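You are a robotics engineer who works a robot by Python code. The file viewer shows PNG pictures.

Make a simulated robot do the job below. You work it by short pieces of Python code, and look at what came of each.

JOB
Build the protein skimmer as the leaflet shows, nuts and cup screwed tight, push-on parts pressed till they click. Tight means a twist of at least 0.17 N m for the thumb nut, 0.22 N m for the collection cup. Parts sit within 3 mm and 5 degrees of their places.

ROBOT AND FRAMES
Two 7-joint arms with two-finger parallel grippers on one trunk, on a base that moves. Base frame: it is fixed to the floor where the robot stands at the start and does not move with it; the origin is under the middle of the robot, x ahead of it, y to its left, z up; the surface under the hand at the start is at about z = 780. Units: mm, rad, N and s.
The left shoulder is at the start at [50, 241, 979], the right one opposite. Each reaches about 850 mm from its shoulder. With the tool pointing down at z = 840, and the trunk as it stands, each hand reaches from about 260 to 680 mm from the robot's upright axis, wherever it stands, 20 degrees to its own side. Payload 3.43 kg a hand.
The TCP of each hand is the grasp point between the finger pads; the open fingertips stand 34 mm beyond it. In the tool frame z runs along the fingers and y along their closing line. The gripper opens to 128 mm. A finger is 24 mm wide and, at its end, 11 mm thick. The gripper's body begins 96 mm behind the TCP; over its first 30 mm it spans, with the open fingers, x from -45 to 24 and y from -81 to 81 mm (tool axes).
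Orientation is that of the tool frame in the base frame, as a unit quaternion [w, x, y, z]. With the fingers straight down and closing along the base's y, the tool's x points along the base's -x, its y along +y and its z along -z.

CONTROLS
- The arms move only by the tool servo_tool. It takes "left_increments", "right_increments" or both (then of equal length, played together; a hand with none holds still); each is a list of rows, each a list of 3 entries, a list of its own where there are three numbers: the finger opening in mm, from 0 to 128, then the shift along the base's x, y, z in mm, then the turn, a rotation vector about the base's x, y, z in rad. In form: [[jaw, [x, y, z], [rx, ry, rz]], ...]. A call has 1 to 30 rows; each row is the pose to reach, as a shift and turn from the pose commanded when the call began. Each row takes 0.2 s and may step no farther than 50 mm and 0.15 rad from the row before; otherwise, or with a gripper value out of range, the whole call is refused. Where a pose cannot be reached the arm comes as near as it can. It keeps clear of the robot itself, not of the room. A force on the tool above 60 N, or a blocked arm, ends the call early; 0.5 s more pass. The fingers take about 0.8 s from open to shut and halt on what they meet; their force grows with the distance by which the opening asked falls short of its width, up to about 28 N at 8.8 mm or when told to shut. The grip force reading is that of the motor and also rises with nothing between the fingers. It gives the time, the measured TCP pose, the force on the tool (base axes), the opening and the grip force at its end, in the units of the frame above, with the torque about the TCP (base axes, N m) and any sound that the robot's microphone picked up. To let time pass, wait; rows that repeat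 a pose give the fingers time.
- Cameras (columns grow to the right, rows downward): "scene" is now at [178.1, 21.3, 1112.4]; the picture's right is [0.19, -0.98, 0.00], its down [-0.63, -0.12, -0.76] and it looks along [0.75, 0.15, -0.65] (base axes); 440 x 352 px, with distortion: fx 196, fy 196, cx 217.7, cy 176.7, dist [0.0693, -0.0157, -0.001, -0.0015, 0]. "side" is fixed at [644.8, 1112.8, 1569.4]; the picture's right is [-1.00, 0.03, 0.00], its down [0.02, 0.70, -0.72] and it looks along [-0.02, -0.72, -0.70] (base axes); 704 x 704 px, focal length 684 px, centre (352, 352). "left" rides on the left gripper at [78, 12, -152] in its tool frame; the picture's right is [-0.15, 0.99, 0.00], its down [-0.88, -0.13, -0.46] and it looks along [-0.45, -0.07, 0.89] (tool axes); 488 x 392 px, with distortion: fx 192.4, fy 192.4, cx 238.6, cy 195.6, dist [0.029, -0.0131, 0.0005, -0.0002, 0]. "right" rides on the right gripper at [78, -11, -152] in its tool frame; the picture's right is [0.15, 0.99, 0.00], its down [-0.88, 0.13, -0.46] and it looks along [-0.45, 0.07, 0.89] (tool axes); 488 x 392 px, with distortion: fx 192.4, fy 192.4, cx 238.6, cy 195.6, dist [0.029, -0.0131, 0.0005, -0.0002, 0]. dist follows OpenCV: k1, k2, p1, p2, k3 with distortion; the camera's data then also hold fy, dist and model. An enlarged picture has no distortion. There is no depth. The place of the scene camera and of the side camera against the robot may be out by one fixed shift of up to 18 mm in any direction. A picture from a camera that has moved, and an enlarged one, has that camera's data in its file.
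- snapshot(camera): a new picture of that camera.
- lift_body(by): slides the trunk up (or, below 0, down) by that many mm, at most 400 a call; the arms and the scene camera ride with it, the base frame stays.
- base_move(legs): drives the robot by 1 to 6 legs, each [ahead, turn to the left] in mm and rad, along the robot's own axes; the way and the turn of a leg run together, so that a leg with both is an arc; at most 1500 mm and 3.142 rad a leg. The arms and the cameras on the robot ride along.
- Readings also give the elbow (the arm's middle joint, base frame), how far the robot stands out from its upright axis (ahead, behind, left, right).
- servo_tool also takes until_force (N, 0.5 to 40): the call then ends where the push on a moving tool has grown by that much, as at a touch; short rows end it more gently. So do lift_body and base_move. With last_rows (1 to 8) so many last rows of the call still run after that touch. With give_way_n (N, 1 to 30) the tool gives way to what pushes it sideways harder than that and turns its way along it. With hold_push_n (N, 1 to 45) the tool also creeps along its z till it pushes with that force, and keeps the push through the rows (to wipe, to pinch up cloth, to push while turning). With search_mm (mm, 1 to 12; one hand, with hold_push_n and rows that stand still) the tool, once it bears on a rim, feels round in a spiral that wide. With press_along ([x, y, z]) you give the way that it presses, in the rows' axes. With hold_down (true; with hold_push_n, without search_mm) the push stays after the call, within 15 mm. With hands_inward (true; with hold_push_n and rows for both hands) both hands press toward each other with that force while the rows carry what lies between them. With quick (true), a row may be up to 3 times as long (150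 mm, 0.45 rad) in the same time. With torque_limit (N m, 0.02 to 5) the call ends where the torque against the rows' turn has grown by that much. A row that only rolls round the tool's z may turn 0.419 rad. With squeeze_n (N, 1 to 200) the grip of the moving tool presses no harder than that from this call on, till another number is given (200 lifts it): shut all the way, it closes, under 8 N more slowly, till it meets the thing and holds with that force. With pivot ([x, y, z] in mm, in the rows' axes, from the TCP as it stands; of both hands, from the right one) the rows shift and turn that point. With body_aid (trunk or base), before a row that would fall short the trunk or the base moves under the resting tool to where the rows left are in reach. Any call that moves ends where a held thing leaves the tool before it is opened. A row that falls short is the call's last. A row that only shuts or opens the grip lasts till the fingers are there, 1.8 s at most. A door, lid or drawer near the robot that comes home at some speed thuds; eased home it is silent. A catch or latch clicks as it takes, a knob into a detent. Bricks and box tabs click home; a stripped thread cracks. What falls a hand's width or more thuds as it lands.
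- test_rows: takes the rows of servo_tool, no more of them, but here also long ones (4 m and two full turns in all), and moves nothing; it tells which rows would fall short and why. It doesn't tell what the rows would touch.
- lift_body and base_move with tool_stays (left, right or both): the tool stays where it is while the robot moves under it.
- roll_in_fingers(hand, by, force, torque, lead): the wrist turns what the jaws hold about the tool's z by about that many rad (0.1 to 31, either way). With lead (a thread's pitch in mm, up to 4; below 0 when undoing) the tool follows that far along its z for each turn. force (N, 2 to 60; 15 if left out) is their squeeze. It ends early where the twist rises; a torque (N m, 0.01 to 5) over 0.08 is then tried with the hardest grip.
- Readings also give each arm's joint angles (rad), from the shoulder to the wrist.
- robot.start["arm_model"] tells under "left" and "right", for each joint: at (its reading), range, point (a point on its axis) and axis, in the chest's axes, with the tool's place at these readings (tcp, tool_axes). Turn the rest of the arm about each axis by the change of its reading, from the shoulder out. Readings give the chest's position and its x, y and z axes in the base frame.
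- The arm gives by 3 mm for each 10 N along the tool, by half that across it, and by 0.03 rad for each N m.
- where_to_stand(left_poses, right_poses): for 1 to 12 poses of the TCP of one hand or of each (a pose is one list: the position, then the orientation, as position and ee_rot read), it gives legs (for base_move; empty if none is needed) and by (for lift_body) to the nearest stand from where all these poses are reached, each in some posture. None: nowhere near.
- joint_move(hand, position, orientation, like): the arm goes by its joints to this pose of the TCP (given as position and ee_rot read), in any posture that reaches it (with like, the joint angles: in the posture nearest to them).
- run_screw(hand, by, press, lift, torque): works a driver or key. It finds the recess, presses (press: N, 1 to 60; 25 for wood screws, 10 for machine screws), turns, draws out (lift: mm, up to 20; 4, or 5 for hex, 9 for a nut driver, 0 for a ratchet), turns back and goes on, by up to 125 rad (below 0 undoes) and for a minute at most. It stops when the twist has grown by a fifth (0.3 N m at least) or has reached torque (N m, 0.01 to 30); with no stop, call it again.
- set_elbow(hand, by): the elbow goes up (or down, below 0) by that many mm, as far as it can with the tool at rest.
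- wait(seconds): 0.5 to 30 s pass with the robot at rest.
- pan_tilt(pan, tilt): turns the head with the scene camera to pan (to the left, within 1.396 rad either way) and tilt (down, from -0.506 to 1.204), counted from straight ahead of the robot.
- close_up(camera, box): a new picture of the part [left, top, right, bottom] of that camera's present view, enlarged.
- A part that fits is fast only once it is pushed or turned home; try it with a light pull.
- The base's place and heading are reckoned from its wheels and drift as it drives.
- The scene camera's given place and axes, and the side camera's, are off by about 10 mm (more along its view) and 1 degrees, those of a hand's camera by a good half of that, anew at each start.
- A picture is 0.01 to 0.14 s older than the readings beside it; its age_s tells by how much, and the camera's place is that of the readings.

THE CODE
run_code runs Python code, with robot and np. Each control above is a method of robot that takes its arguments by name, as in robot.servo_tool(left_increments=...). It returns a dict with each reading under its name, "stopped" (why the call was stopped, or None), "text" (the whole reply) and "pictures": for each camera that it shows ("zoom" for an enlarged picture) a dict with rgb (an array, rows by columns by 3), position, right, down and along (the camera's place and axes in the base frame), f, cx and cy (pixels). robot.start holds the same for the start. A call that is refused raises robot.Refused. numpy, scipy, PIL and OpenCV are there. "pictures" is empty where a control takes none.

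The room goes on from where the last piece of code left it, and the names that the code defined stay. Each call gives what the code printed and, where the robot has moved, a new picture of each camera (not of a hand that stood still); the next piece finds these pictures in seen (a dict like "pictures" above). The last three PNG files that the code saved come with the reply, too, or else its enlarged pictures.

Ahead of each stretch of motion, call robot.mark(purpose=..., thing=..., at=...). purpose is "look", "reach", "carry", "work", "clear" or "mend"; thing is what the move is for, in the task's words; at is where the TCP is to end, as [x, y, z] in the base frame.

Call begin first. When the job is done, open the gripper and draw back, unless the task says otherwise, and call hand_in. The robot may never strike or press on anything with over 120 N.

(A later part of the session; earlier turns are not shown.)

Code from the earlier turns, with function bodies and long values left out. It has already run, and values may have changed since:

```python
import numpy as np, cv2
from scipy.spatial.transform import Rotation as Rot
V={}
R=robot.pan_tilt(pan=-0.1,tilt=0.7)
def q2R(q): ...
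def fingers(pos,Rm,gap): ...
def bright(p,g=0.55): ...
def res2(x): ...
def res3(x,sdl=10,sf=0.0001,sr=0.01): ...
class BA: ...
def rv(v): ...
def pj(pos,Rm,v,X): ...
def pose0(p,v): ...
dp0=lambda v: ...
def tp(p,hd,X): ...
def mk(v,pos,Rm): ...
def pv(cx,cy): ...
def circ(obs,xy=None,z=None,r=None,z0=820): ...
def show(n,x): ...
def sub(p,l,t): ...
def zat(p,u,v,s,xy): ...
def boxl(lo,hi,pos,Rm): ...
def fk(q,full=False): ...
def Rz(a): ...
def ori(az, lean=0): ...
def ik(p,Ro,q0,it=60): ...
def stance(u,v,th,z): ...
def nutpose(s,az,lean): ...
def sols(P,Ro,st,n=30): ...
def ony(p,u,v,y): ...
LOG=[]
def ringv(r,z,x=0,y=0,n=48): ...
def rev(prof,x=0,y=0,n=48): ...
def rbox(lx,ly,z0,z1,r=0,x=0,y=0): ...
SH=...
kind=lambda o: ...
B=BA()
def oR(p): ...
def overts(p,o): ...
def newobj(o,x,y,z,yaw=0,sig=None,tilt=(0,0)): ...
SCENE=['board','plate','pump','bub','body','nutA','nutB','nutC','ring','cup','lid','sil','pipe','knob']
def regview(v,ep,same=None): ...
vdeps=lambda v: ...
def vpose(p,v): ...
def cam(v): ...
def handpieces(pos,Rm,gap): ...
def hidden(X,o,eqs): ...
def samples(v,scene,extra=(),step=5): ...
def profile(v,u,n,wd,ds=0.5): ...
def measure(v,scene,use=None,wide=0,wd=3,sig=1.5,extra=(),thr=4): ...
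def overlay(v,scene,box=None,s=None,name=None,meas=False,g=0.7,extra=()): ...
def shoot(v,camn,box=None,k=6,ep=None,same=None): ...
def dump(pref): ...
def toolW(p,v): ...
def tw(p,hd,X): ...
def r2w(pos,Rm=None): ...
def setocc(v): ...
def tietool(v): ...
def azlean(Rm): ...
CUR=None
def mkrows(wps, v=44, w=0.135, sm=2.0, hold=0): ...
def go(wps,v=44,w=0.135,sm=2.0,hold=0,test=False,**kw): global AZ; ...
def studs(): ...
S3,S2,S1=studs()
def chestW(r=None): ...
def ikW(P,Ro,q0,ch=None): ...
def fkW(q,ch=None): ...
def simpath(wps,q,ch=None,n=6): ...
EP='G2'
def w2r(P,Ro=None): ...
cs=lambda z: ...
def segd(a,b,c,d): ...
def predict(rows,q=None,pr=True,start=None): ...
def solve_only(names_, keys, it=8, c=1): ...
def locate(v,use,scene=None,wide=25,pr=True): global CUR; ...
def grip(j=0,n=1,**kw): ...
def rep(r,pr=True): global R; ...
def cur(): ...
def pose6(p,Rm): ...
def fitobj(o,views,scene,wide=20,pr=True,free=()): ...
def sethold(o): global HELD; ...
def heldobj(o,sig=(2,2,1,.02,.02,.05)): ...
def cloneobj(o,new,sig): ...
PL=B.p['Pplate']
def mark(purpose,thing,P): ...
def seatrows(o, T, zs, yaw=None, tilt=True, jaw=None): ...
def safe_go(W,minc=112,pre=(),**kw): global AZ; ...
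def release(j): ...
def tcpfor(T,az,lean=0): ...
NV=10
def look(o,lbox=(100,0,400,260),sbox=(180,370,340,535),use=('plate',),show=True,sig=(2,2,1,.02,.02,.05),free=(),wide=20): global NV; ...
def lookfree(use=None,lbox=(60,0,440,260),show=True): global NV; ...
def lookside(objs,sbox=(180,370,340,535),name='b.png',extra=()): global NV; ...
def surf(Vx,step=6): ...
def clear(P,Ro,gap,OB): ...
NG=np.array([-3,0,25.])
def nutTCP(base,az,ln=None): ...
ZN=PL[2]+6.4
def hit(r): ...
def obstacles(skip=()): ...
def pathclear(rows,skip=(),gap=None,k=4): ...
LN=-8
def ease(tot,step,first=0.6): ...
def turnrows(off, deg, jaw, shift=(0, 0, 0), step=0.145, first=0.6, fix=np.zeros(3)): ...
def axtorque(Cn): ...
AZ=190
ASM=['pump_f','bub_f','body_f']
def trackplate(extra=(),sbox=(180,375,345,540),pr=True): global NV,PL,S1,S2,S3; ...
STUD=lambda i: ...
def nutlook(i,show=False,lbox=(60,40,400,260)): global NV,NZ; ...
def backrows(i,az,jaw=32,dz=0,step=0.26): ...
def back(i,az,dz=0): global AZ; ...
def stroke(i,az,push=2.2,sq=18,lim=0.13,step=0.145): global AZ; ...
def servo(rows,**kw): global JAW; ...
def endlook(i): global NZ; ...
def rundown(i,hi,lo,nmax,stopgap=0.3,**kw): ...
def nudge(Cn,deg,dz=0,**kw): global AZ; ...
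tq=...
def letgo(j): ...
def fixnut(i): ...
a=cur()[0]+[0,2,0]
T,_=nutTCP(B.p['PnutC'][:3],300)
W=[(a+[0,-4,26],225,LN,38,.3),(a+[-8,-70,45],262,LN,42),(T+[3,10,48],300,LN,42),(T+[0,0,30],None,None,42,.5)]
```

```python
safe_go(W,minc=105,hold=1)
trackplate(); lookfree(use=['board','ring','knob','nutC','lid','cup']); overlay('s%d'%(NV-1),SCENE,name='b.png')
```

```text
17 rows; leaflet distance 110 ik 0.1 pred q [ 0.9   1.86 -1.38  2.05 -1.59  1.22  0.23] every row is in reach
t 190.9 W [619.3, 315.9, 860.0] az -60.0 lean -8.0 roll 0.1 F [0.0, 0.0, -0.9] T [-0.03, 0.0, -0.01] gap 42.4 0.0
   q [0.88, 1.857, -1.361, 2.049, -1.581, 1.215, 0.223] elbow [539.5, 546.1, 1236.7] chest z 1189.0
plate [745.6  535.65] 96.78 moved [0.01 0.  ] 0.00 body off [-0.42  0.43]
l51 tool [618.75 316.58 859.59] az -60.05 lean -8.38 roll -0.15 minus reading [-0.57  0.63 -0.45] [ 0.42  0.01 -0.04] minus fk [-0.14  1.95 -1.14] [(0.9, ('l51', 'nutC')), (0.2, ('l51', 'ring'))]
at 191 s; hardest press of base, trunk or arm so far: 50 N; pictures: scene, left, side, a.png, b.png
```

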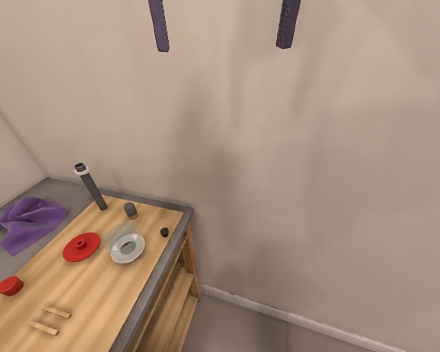

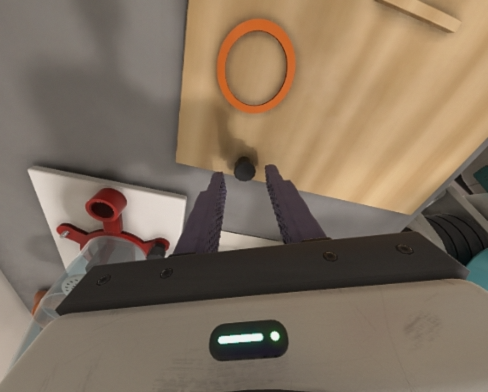

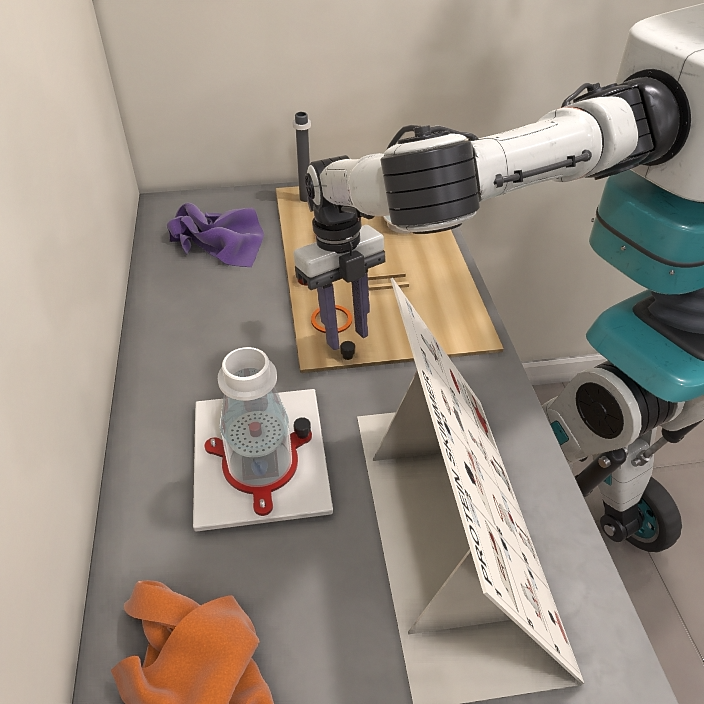

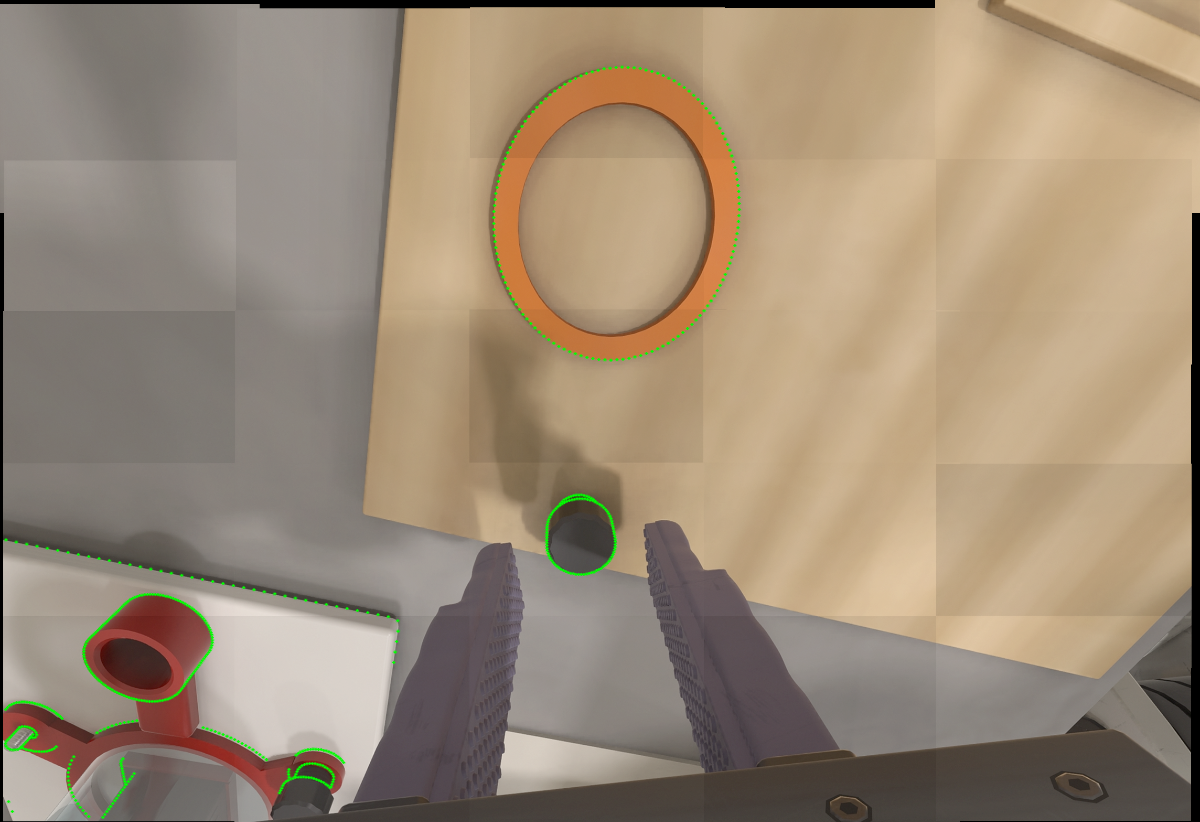

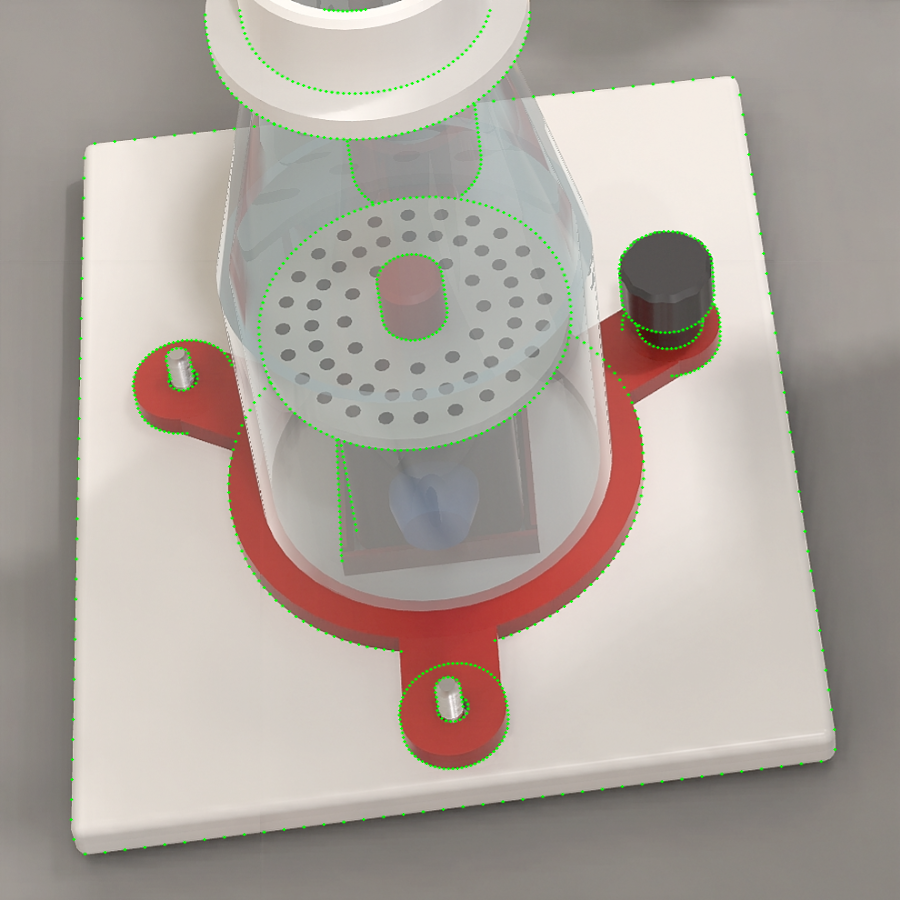

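```python
def boardp(s):
    c=np.array([[-1,-1],[1,-1],[1,1],[-1,1],[-1,-1]])*np.array(s)/2; out=[('o',rbox(s[0]-2,s[1]-2,-8,-0.5))]
    for a,b in zip(c[:-1],c[1:]):
        t=np.linspace(0,1,7); out+=[('e',np.array([np.r_[a+(b-a)*t0,0],np.r_[a+(b-a)*t1,0]])) for t0,t1 in zip(t[:-1],t[1:])]
    return out
SH['board']=(SH['board'][0],boardp)
import inspect
_s=samples
def samples(v,scene,extra=(),step=5):
    out=_s(v,scene,extra,step)
    if 'board' in out: out['board']=[{k:(x if k=='i' else x[::7]) for k,x in l.items()} for l in out['board']]
    return out
locate('l%d'%NV,['board','ring','nutC','plate'],wide=10)
go([(T+[0,0,18],300,LN,40),(T,None,None,36)],v=15)
grip(0,2,squeeze_n=18)
SCENE.remove('nutC')
l=lookfree(use=['board','ring','plate'],show=False)
fitobj(cloneobj('nutC','nut_h',[3,3,.3,.005,.005,1e-4]),[l],SCENE); sethold('nut_h'); overlay(l,SCENE+['nut_h'],name='a.png',s=0.4)
A0=382
T=tcpfor([S1[0],S1[1],817],A0,LN)+[2,-2,0]
W=[(cur()[0]+[3,0,60],None,None,0,.6),([790,400,915],360,LN,0),(T+[18,-30,35],A0-4,LN,0),(T+[3,-3,12],A0,LN,0,.4),(T,None,None,0,.25)]
rows=mkrows(W)[0]; pathclear(rows[1:]); q=predict(rows)
q=predict(turnrows((T-S1)*[1,1,0],-90,0,[0,0,-15]),q)
```

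```text
l51 tool [618.74 316.83 859.49] az -60.02 lean -8.22 roll -0.04 minus reading [-0.57  0.89 -0.55] [ 0.22  0.03 -0.01] minus fk [-0.14  2.21 -1.24] [(0.9, ('l51', 'nutC')), (0.5, ('l51', 'plate')), (0.3, ('l51', 'ring')), (0.3, ('l51', 'board'))]
t 192.2 W [620.6, 312.3, 831.9] az -60.0 lean -7.8 roll 0.2 F [0.1, -0.8, 0.5] T [-0.04, -0.02, 0.0] gap 36.5 0.0
   q [0.843, 1.803, -1.403, 2.007, -1.623, 1.141, 0.241] elbow [552.5, 533.1, 1225.2] chest z 1189.0
t 193.3 W [620.6, 312.3, 831.8] az -60.0 lean -7.8 roll 0.2 F [-0.1, 0.8, 0.6] T [0.02, -0.01, -0.02] gap 23.3 15.9
   q [0.843, 1.803, -1.405, 2.007, -1.623, 1.141, 0.241] elbow [552.5, 533.1, 1225.2] chest z 1189.0
   >> left_mean force: [0.16, -0.07, 0.12]
l52 tool [619.94 313.9  830.6 ] az -60.08 lean -7.99 roll 0.05 minus reading [-0.61  1.57 -1.24] [ 0.23 -0.03 -0.08] minus fk [-0.56  1.5  -1.2 ] [(0.4, ('l52', 'plate')), (0.3, ('l52', 'ring')), (0.3, ('l52', 'board'))]
nut_h [616.42 319.98 788.8 ] [-0.08 -0.09  0.  ] sd [0.09 0.13 0.23] [(0.8, ('l52', 'nut_h'))]
in tool [-1.15 -0.01 42.37] axis [-0.141, 0.002, -0.99]
gaps [(('box', 'body_f'), (12.8, 16)), (('palm', 'body_f'), (13.2, 16)), (('f', 'plate'), (13.6, 16)), (('f', 'body_f'), (16.9, 16))]
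2 [625. 314. 880.] [ 0.9   1.88 -1.31  2.04 -1.54  1.27  0.21] 0.1 [ 538.  539. 1241.] 135
5 [680. 342. 900.] [ 0.92  1.9  -1.3   1.82 -1.41  1.32  0.28] 0.1 [ 534.  543. 1244.] 152
8 [743. 374. 909.] [ 0.93  1.85 -1.29  1.49 -1.31  1.37  0.39] 0.1 [ 543.  535. 1234.] 168
11 [807. 424. 909.] [ 0.92  1.75 -1.29  1.07 -1.23  1.43  0.46] 0.3 [ 560.  515. 1215.] 165
14 [831. 493. 880.] [ 0.87  1.66 -1.44  0.7  -1.03  1.39  0.38] 0.2 [ 572.  497. 1196.] 149
17 [823. 506. 860.] [ 0.83  1.67 -1.54  0.72 -0.91  1.31  0.36] 0.0 [ 570.  500. 1197.] 146
predicted q [ 0.83  1.67 -1.54  0.72 -0.91  1.31  0.36] elbow(robot frame) [ 569.  511. 1196.] nearest to leaflet (113, 0, array([ 550.,  526., 1229.]))
2 [822. 502. 845.] [ 0.83  1.63 -1.55  0.72 -0.96  1.3   0.04] 0.0 [ 575.  493. 1189.] 138
5 [821. 499. 845.] [ 0.85  1.65 -1.52  0.8  -1.07  1.28 -0.29] 0.0 [ 572.  497. 1193.] 141
8 [818. 497. 845.] [ 0.85  1.69 -1.52  0.92 -1.15  1.23 -0.61] 0.0 [ 567.  505. 1202.] 146
11 [815. 496. 845.] [ 0.86  1.74 -1.52  1.03 -1.21  1.17 -0.89] 0.0 [ 561.  514. 1211.] 149
predicted q [ 0.86  1.74 -1.52  1.03 -1.21  1.17 -0.89] elbow(robot frame) [ 560.  525. 1210.] nearest to leaflet (138, 2, array([ 575.,  493., 1189.]))
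at 193 s; hardest press of base, trunk or arm so far: 50 N; pictures: scene, left, side, a.png
```

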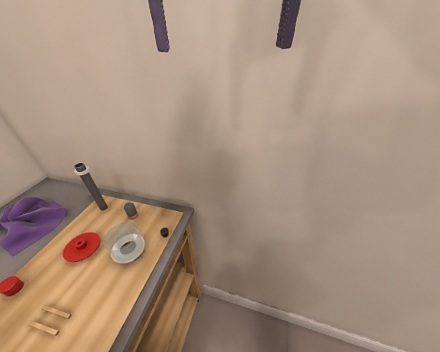

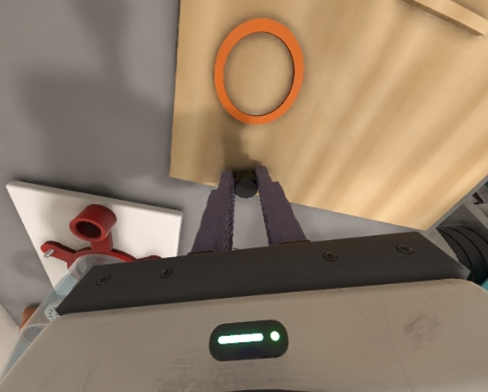

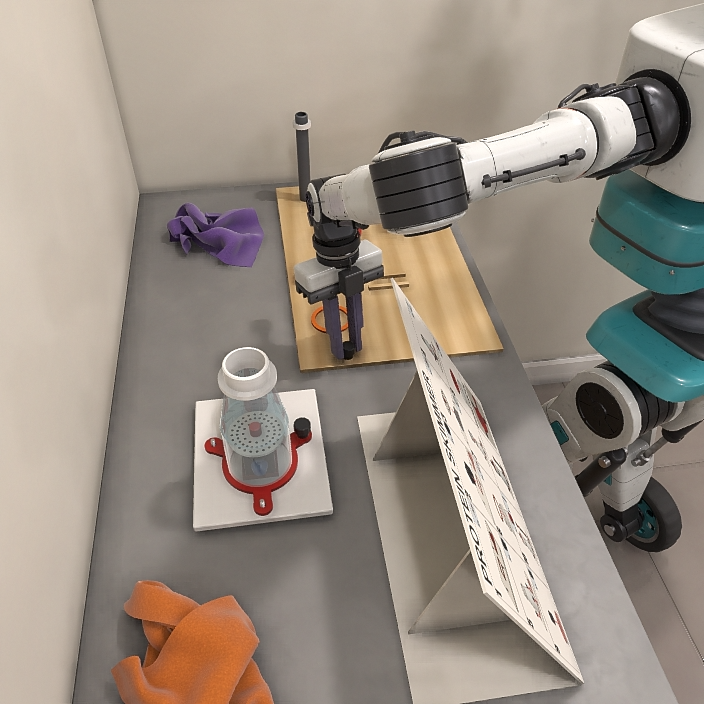

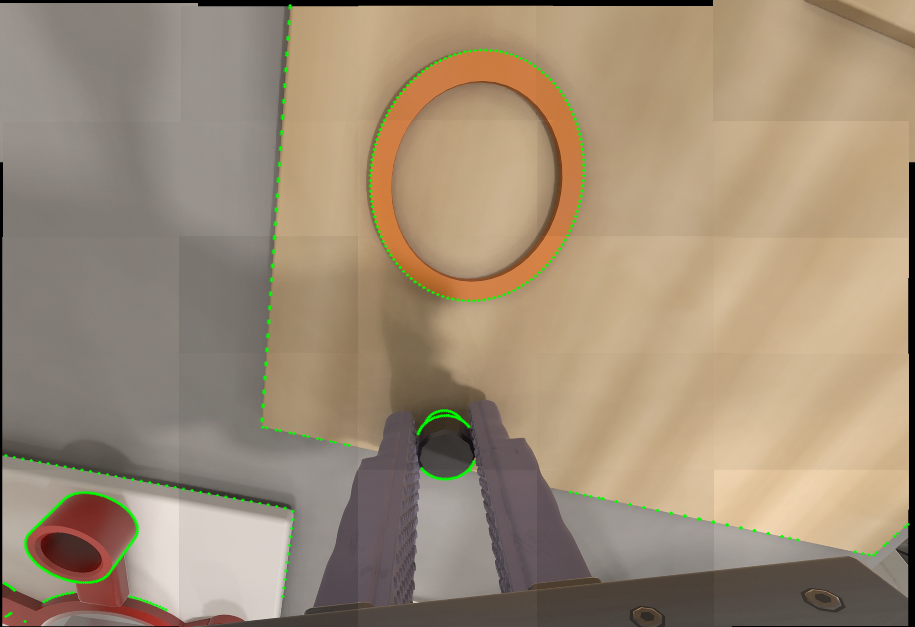

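```python
mark('carry','thumb nut 2',T-[0,0,13])
safe_go(W,minc=105,hold=1)
NL=dict(sbox=[165,385,282,502],lbox=(60,40,420,260),use=('plate','body_f'),sig=(1.5,1.5,.5,.006,.006,1e-4),wide=10)
look('nut_h',**NL); print(S1)
```

```text
19 rows; leaflet distance 132 ik 0.3 pred q [ 0.83  1.67 -1.54  0.72 -0.91  1.31  0.36] every row is in reach
t 197.3 W [823.9, 506.1, 859.8] az 21.9 lean -7.5 roll -0.1 F [-0.3, 0.5, 0.2] T [-0.05, -0.02, -0.01] gap 23.3 15.8
   q [0.798, 1.665, -1.522, 0.721, -0.899, 1.297, 0.356] elbow [569.5, 510.5, 1197.7] chest z 1190.3
l53 tool [823.01 507.84 858.49] az 21.79 lean -7.46 roll -0.00 minus reading [-0.93  1.71 -1.35] [-0.1  -0.05 -0.07] minus fk [-0.09  0.68 -0.57] [(0.5, ('l53', 'body_f')), (0.3, ('l53', 'plate'))]
nut_h [816.85 505.44 816.53] [ 0.59 -1.02 81.87] sd [0.09 0.08 0.13] [(0.8, ('l53', 'nut_h')), (0.7, ('s53', 'nut_h'))]
in tool [-1.11 -0.06 42.46] axis [-0.15, 0.003, -0.989]
[813.76 506.41 795.09]
at 197 s; hardest press of base, trunk or arm so far: 50 N; pictures: scene, left, side, a.png, b.png
```

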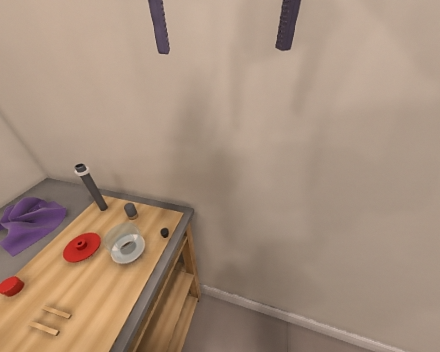

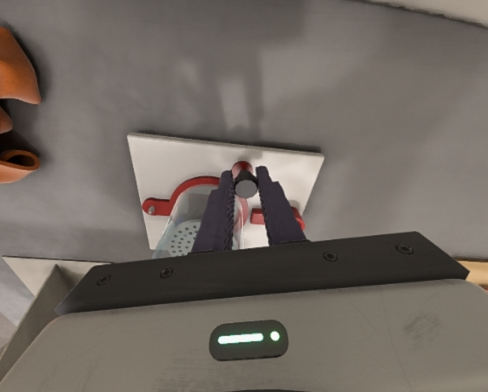

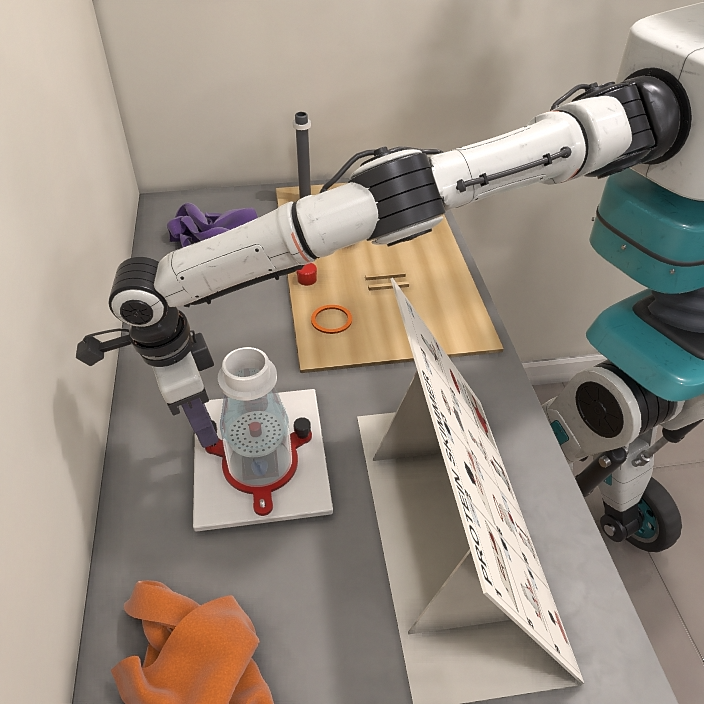

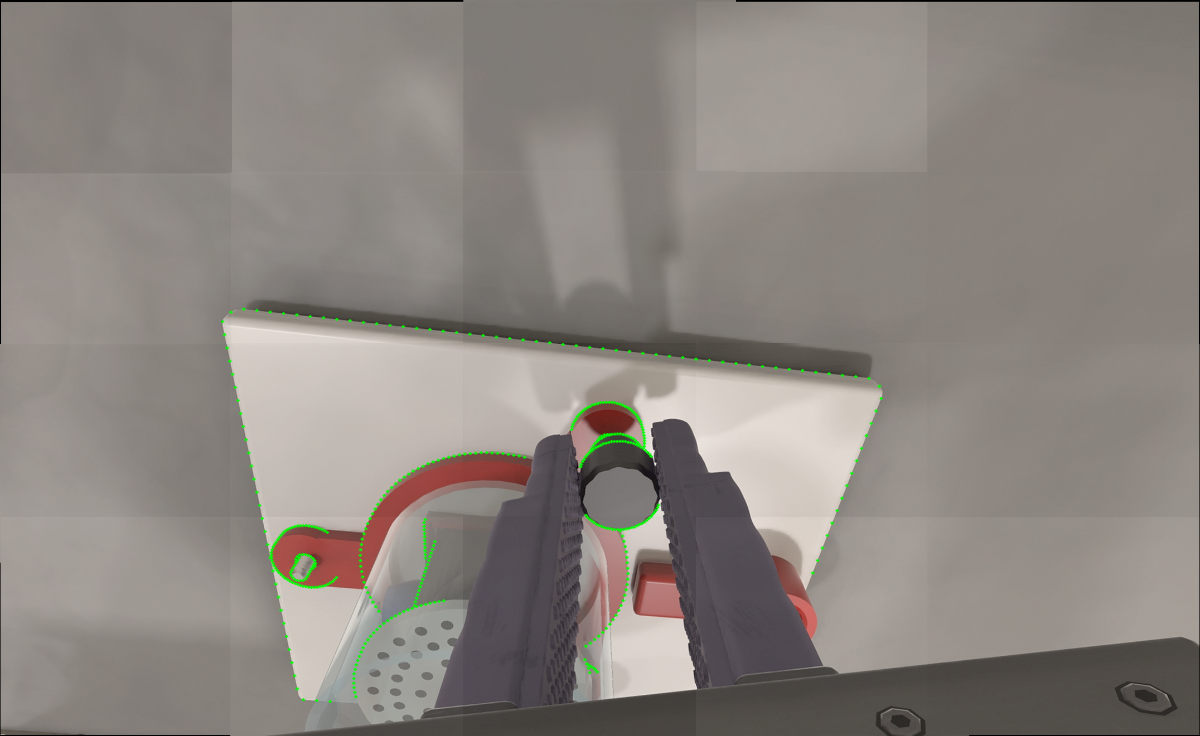

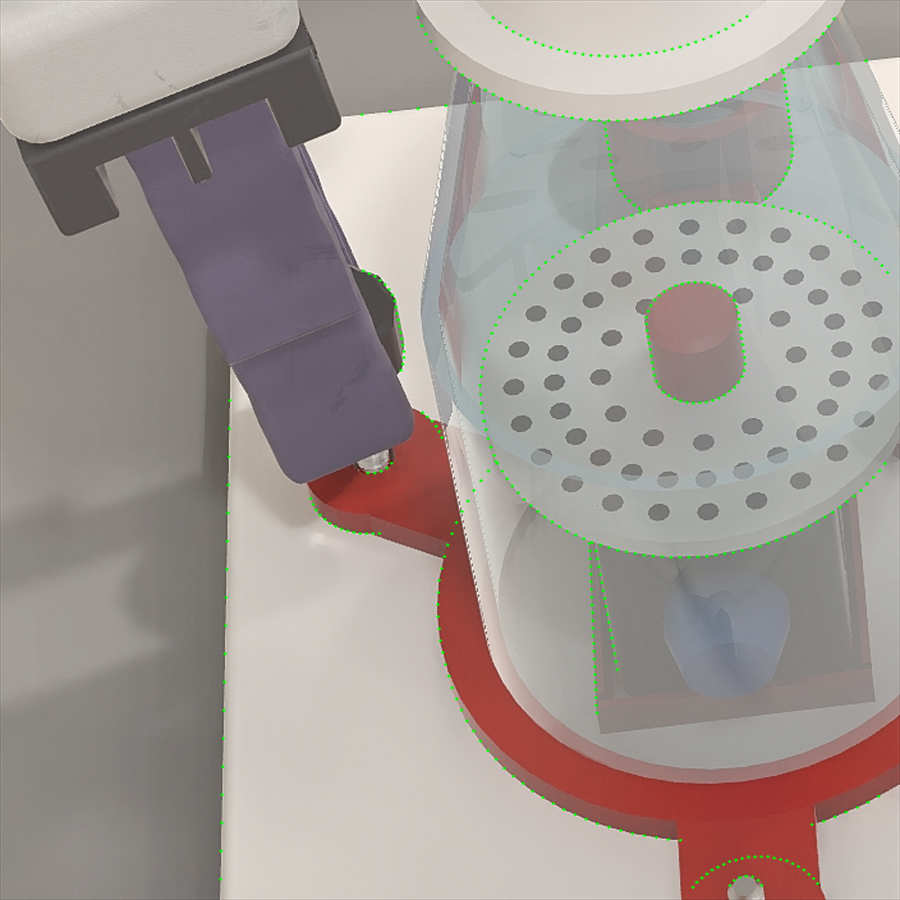

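```python
B.p['Pnut_h'][3:5]*=0.55
servo(seatrows('nut_h',S1,[815.5,814.5,813.5,812,810.5,809,807.5,806,804.5,803,801.5,800.5]),until_force=4)
NZ=ZN+2.2; nutlook(1,True)
```

```text
t 200.0 W [820.2, 507.7, 846.4] az 21.8 lean -8.4 roll 0.1 F [0.3, -1.3, -2.3] T [0.07, -0.07, 0.01] gap 23.3 16.4
   q [0.778, 1.635, -1.559, 0.684, -0.84, 1.286, 0.325] elbow [574.5, 504.4, 1190.4] chest z 1190.3
   >> stopped in row 11 (left hand): the force on the tool changed by as much as was asked; the commanded pose now lies on the row's line, as far along as the tool got
plate [745.57 535.69] 96.79 moved [-0.03  0.04] 0.00 body off [-0.42  0.4 ]
nut off [0.09 0.01] gap to ear 2.21 tilt [ 0.14 -0.5 ] | head in tool [-3.71 -0.03 25.12] az 21.8 lean -8.2 roll 0.1 tool z 845.83
at 200 s; hardest press of base, trunk or arm so far: 50 N; pictures: scene, left, side, a.png, b.png
```

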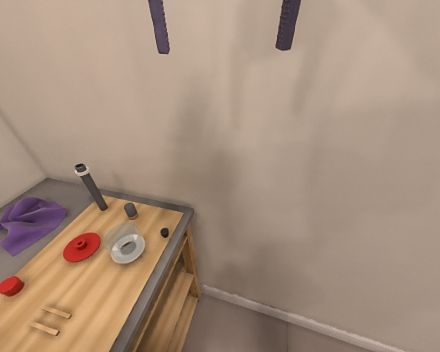

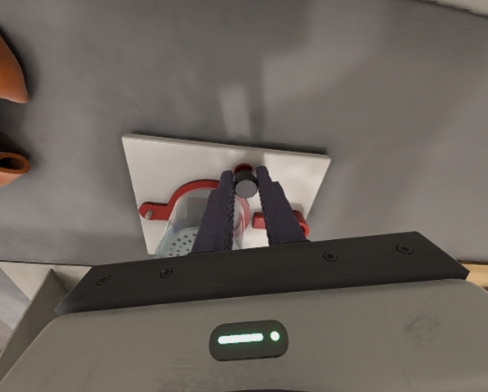

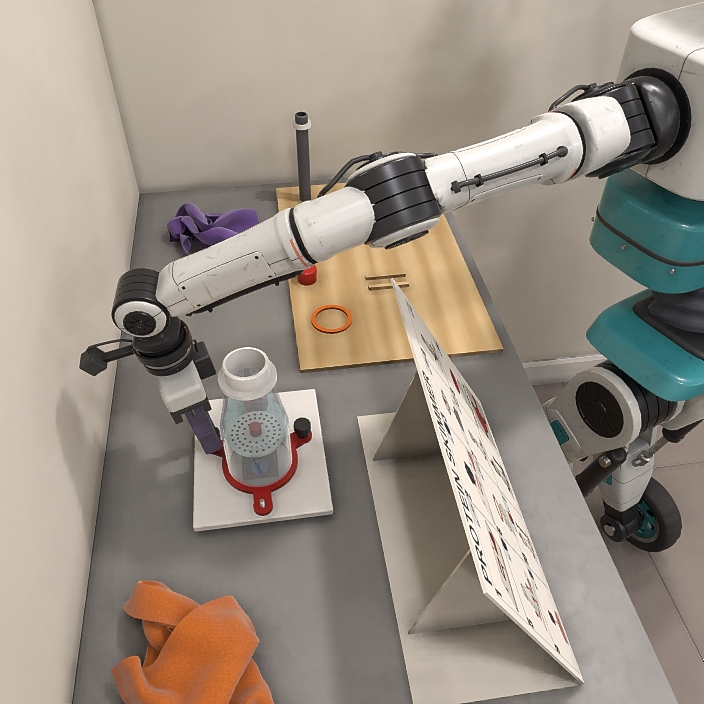

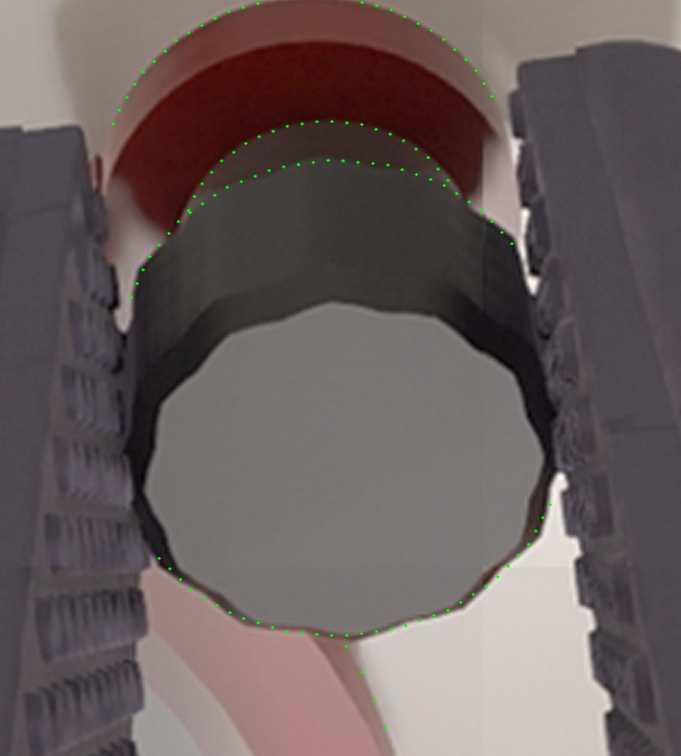

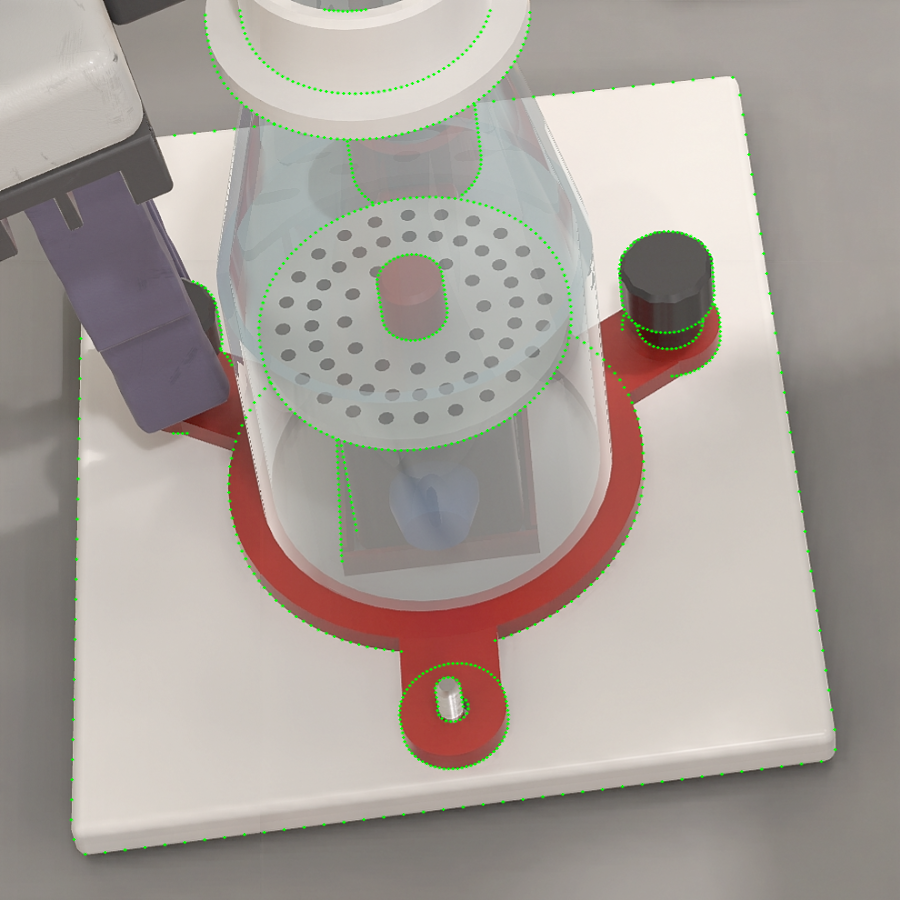

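```python
import io,contextlib
def qlook(i,show=False):
    global NZ
    with contextlib.redirect_stdout(io.StringIO()): nutlook(i,show,lbox=(100,80,400,260))
    g=NZ-ZN; NZ=ZN+2.2-TOT/360
    for v in list(V):
        if v[1:].isdigit() and 20<int(v[1:])<NV-3 and V[v]['rgb'].size>10: V[v]['rgb']=np.zeros((1,1,3),np.uint8)
    for k in [k for k in B.b if k[0][1:].isdigit() and 20<int(k[0][1:])<NV-3]: B.b.pop(k)
    a,Rm=cur(); S=STUD(i); return g,Rm.T@(np.array([S[0],S[1],NZ+17.8])-a)
def screw(i,hi,lo,n,first=False,upto=1050):
    global TOT,AZ
    for k in range(n):
        if not(first and k==0):
            back(i,hi); g,h=qlook(i)
            if R['stopped'] or abs(h[1])>3.2: print('check',h); return
        else: g,h=0,np.zeros(3)
        a0=AZ; tgt=max(lo,AZ-(upto-TOT))
        with contextlib.redirect_stdout(io.StringIO()) as f:
            if first and k==0:
                st_=servo(turnrows((cur()[0]-STUD(i))*[1,1,0],tgt-AZ,0,[0,0,-2.5]),torque_limit=0.13)['stopped']; AZ=tgt
            else: st_=stroke(i,tgt,push=2,sq=20)
        TOT+=a0-AZ; g2,_=qlook(i,True)
        print('total %.0f gap %.2f/%.2f'%(TOT,g,g2),'head',h.round(1),'twist %.3f'%axtorque(STUD(i)),'F',R['left_ft_force'],'elbow z',R['left_elbow'][2],'plate',PL[:2].round(1),'%.2f'%np.degrees(PL[5]))
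        if st_ or 'heard' in f.getvalue() or R['left_elbow'][2]<1160: print(f.getvalue()); return
        if TOT>=upto-2: return
QUIET=True; TOT=0; mark('work','thumb nut 2: screw down',cur()[0])
screw(1,383.3,290.3,3,first=True)
```

```text
total 92 gap 0.00/1.86 head [0. 0. 0.] twist 0.024 F [0.5, 0.4, 2.2] elbow z 1214.0 plate [745.6 535.7] 96.79
total 185 gap 2.87/0.81 head [-1.3 -0.1 24.8] twist -0.001 F [-1.6, -3.0, 1.5] elbow z 1218.5 plate [745.6 535.7] 96.79
check [-5.4   3.84 20.91]
at 211 s; hardest press of base, trunk or arm so far: 50 N; pictures: scene, left, side, a.png, b.png
```

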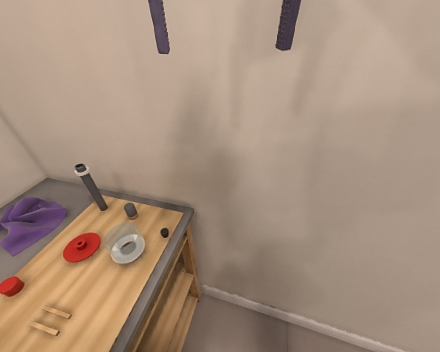

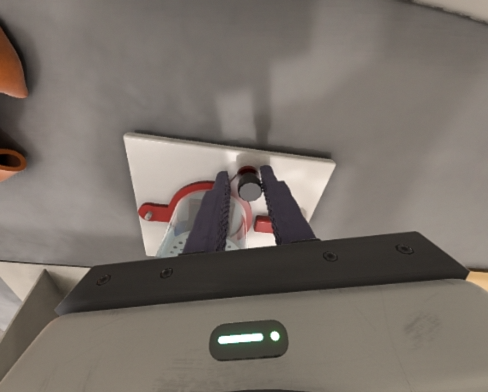

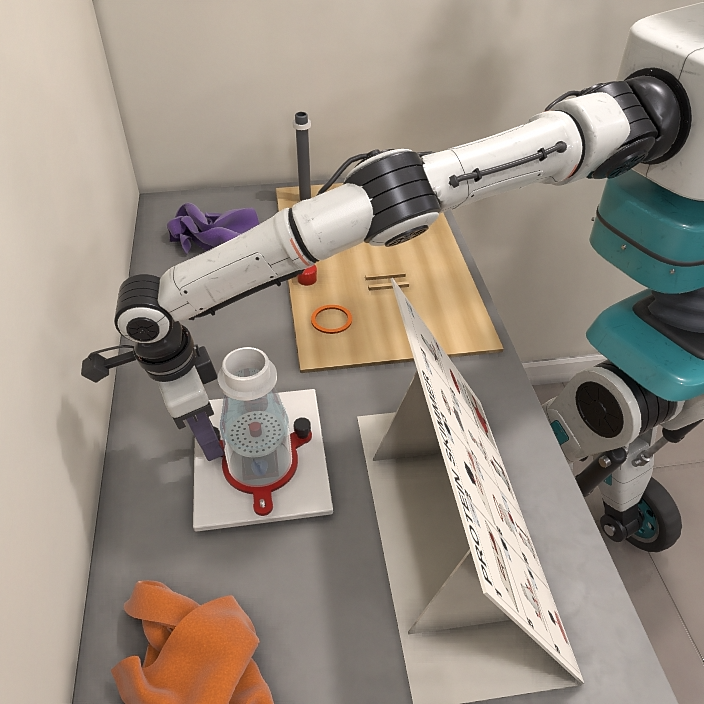

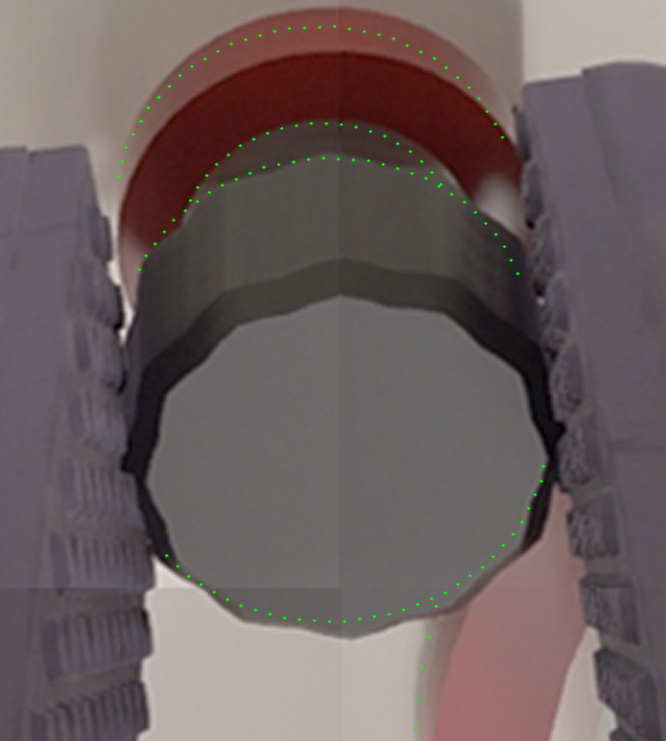

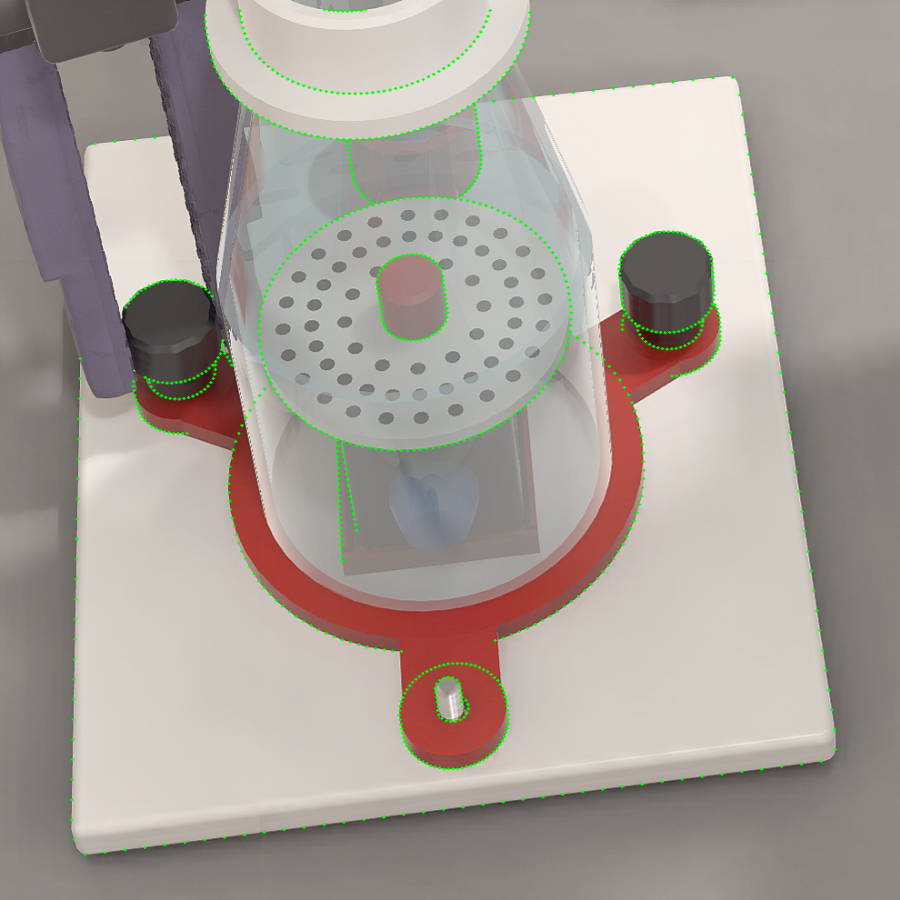

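```python
from scipy.ndimage import maximum_filter1d,gaussian_filter1d
def locate(v,use,scene=None,wide=25,pr=True):
    global CUR
    scene=scene or SCENE; N=V[v]['N']; p,Rr=r2w(R['left_position'],q2R(R['left_ee_rot'])); pe=(p+fkW(R['left_joint angles'])[0])/2+[0,2,-0.6]
    B.p[N]=np.zeros(6); B.par(N,np.zeros(6),[2.5,2.5,2.5,.0012,.0012,.0012])
    a,_=toolW(B.p,v); pos,Rm=vpose(B.p,v); B.p[N][:3]=Rm.T@(pe-a)*0.8; setocc(v); pos,Rm=vpose(B.p,v)
    S=samples(v,scene); U=[];Nn=[];Y=[]
    for o in use:
        vs=overts(B.p,o) if o in S else None
        for l in S.get(o,[]):
            X=vs[l['i']][1]; Y.append(X[l['a']]*(1-l['f'][:,None])+X[l['b']]*l['f'][:,None]); U.append(l['u']); Nn.append(l['n'])
    U,Nn,Y=np.vstack(U),np.vstack(Nn),np.vstack(Y)
    J=np.stack([np.sum((pj(pos+Rm[:,k],Rm,V[v],Y)-U)*Nn,1) for k in range(3)],1)
    d,G=profile(v,U,Nn,60,1.0); G=gaussian_filter1d(maximum_filter1d(np.minimum(G,20),3,axis=1),1.0,axis=1)
    g=np.arange(-4.2,4.21,0.35); T_=np.stack(np.meshgrid(g,g,g[::2]),-1).reshape(-1,3)
    sc_=G[np.arange(len(U))[None],np.clip(np.round(T_@J.T-d[0]).astype(int),0,len(d)-1)].mean(1)*(1-0.004*(T_**2).sum(1))
    B.p[N][:3]+=T_[np.argmax(sc_)]
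    for wd in (4,3,2.5):
        setocc(v); measure(v,scene,use,wd=wd,sig=1.2); b=solve_only([N],[(v,o) for o in use])
    setocc(v); a,Rm=toolW(B.p,v); CUR=(len(LOG),a,Rm)
    global LERR
    LERR=a-pe
    if pr: print(v,'tool',a,'az %.2f lean %.2f roll %.2f'%(*azlean(Rm),np.degrees(Rm[2,1])),'minus expected',a-pe,np.degrees(Rot.from_matrix(Rm@Rr.T).as_rotvec()),b.worst(4))
    return a,Rm
def cur():
    if CUR is not None and CUR[0]==len(LOG): return CUR[1],CUR[2]
    p,Rm=r2w(R['left_position'],q2R(R['left_ee_rot'])); return (p+fkW(R['left_joint angles'])[0])/2+[0,2,-0.6],Rm
def nutlook(i,show=False,lbox=None):
    global NV,NZ
    S=STUD(i); newobj('nut_h',S[0],S[1],NZ); s=trackplate(['nut_h']); S=STUD(i)
    newobj('nut_h',S[0],S[1],NZ,0,[.05,.05,2,1e-3,1e-3,1e-4])
    l='l%d'%NV; shoot(l,'left',(60,40,420,260)); locate(l,['plate','body_f','board','nut_h']+[o for o in SCENE if o.startswith('nut_')],SCENE+['nut_h']); V[s]['occ']=V[l]['occ']
    if show: overlay(l,SCENE+['nut_h'],name='a.png',s=0.4)
    P=fitobj('nut_h',[s],SCENE,wide=5,pr=False); NZ=P[2]; a,Rm=cur()
    print('gap to ear %.2f'%(NZ-ZN),'| head in tool',Rm.T@(np.array([S[0],S[1],NZ+17.8])-a))
    if show: overlay(s,SCENE+['nut_h'],name='b.png',s=0.7)
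nutlook(1,True); print(R['left_ft_force'],R['left_elbow'],R['left_joint angles'])
```

```text
plate [745.57 535.7 ] 96.79 moved [-0. -0.] -0.00 body off [-0.41  0.39]
l59 tool [819.74 513.26 840.83] az 23.37 lean -7.94 roll 0.18 minus expected [-0.25 -0.63 -0.4 ] [-0.01 -0.08 -0.15] [(0.9, ('l59', 'nut_h')), (0.5, ('l59', 'body_f')), (0.3, ('l59', 'plate'))]
gap to ear 1.71 | head in tool [-5.39  3.8  20.79]
[-0.6, -0.6, 0.6] [573.8, 502.0, 1193.6] [0.527, 1.634, -1.393, 0.677, -0.75, 1.253, 0.319]
at 211 s; hardest press of base, trunk or arm so far: 50 N; pictures: a.png, b.png
```

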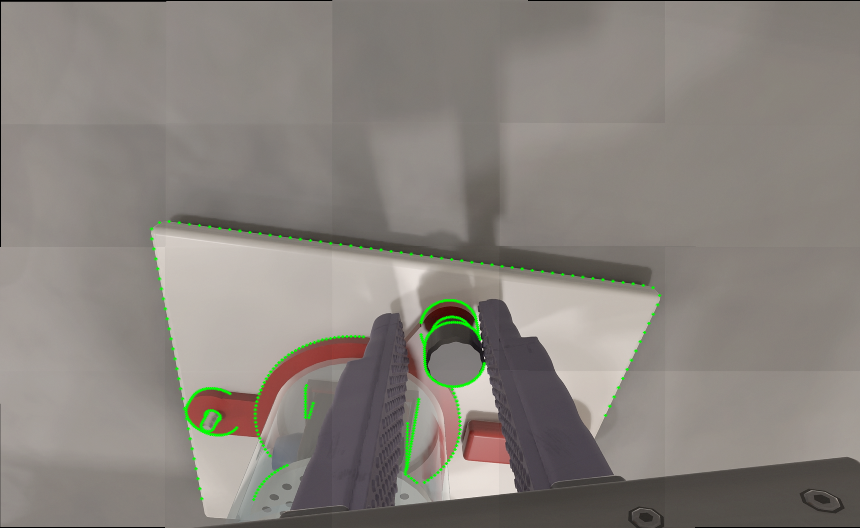

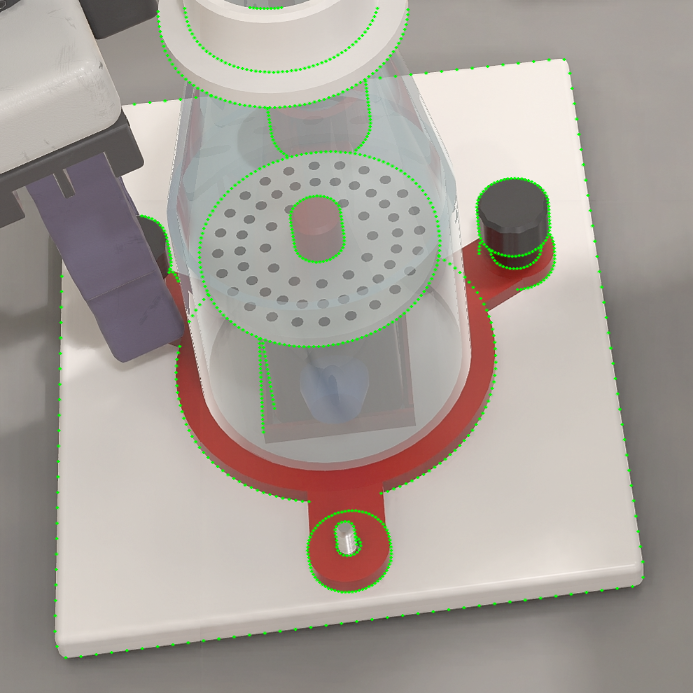

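```python
def stroke(i,az,push=2.2,sq=18,lim=0.13,step=0.145):
    global AZ
    a,Rm=cur(); S=STUD(i); h=Rm.T@(np.array([S[0],S[1],NZ+17.8])-a)-NG; h=h*(np.abs(h)>[2,0.5,2.5]); d=Rm@h
    servo([[0,(Rz(B.p[EP][3]).T@d).round(2).tolist(),[0,0,0]]]*2,squeeze_n=sq)
    az0=azlean(Rm)[0]; az0+=360*np.round((AZ-az0)/360)
    r=servo(turnrows((a+d-S)*[1,1,0],az-az0,0,[0,0,-push],step=step),torque_limit=lim)
    a1=azlean(cur()[1])[0]; AZ=a1+360*np.round((az-a1)/360); print('TWIST %.3f'%axtorque(S)); return r['stopped']
def screw(i,hi,lo,n,first=False,upto=1050,skipback=False):
    global TOT,AZ
    for k in range(n):
        g,h,ez=0,np.zeros(3),0
        if not((first or skipback) and k==0):
            back(i,hi); g,h=qlook(i); ez=R['left_elbow'][2]
            if R['stopped'] or abs(h[1])>3.2 or ez<1170 or np.linalg.norm(LERR)>3.2: print('check',h,ez,LERR); return
        a0=AZ; tgt=max(lo,AZ-(upto-TOT))
        with contextlib.redirect_stdout(io.StringIO()) as f:
            if first and k==0:
                st_=servo(turnrows((cur()[0]-STUD(i))*[1,1,0],tgt-AZ,0,[0,0,-2.5]),torque_limit=0.13)['stopped']; AZ=tgt
            else: st_=stroke(i,tgt,push=2,sq=20)
        TOT+=a0-AZ; g2,_=qlook(i,True)
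        print('total %.0f gap %.2f/%.2f'%(TOT,g,g2),'head',h.round(1),'twist %.3f'%axtorque(STUD(i)),'F',R['left_ft_force'],'elbow z',ez,R['left_elbow'][2],'j1',R['left_joint angles'][0],'plate',PL[:2].round(1),'%.2f'%np.degrees(PL[5]),'fit',LERR.round(1))
        if st_ or 'heard' in f.getvalue() or R['left_elbow'][2]<1170 or np.linalg.norm(LERR)>3.2: print(f.getvalue()); return
        if TOT>=upto-2: return
NZ=ZN+2.2-TOT/360
screw(1,383.3,290.3,4,skipback=True)
```

```text
total 278 gap 0.00/1.38 head [0. 0. 0.] twist 0.052 F [2.3, -0.7, 5.0] elbow z 0 1215.8 j1 0.651 plate [745.6 535.7] 96.79 fit [-1.   0.1  0.3]
total 371 gap 1.26/1.11 head [-3.1 -0.2 26.9] twist 0.026 F [-0.5, -0.3, 5.8] elbow z 1195.6 1212.5 j1 0.681 plate [745.6 535.7] 96.79 fit [-0.3  0.4  0.6]
total 464 gap 1.02/0.85 head [-2.6 -0.3 25.4] twist 0.026 F [-0.6, -0.4, 3.9] elbow z 1193.0 1217.5 j1 0.696 plate [745.6 535.7] 96.79 fit [0.3 0.7 0.3]
total 557 gap 0.82/0.57 head [-3.1 -0.5 25.1] twist 0.016 F [3.5, -2.1, 1.9] elbow z 1195.8 1215.4 j1 0.681 plate [745.6 535.7] 96.79 fit [ 0.1  0.3 -0.5]
at 235 s; hardest press of base, trunk or arm so far: 50 N; pictures: scene, left, side, a.png, b.png
```

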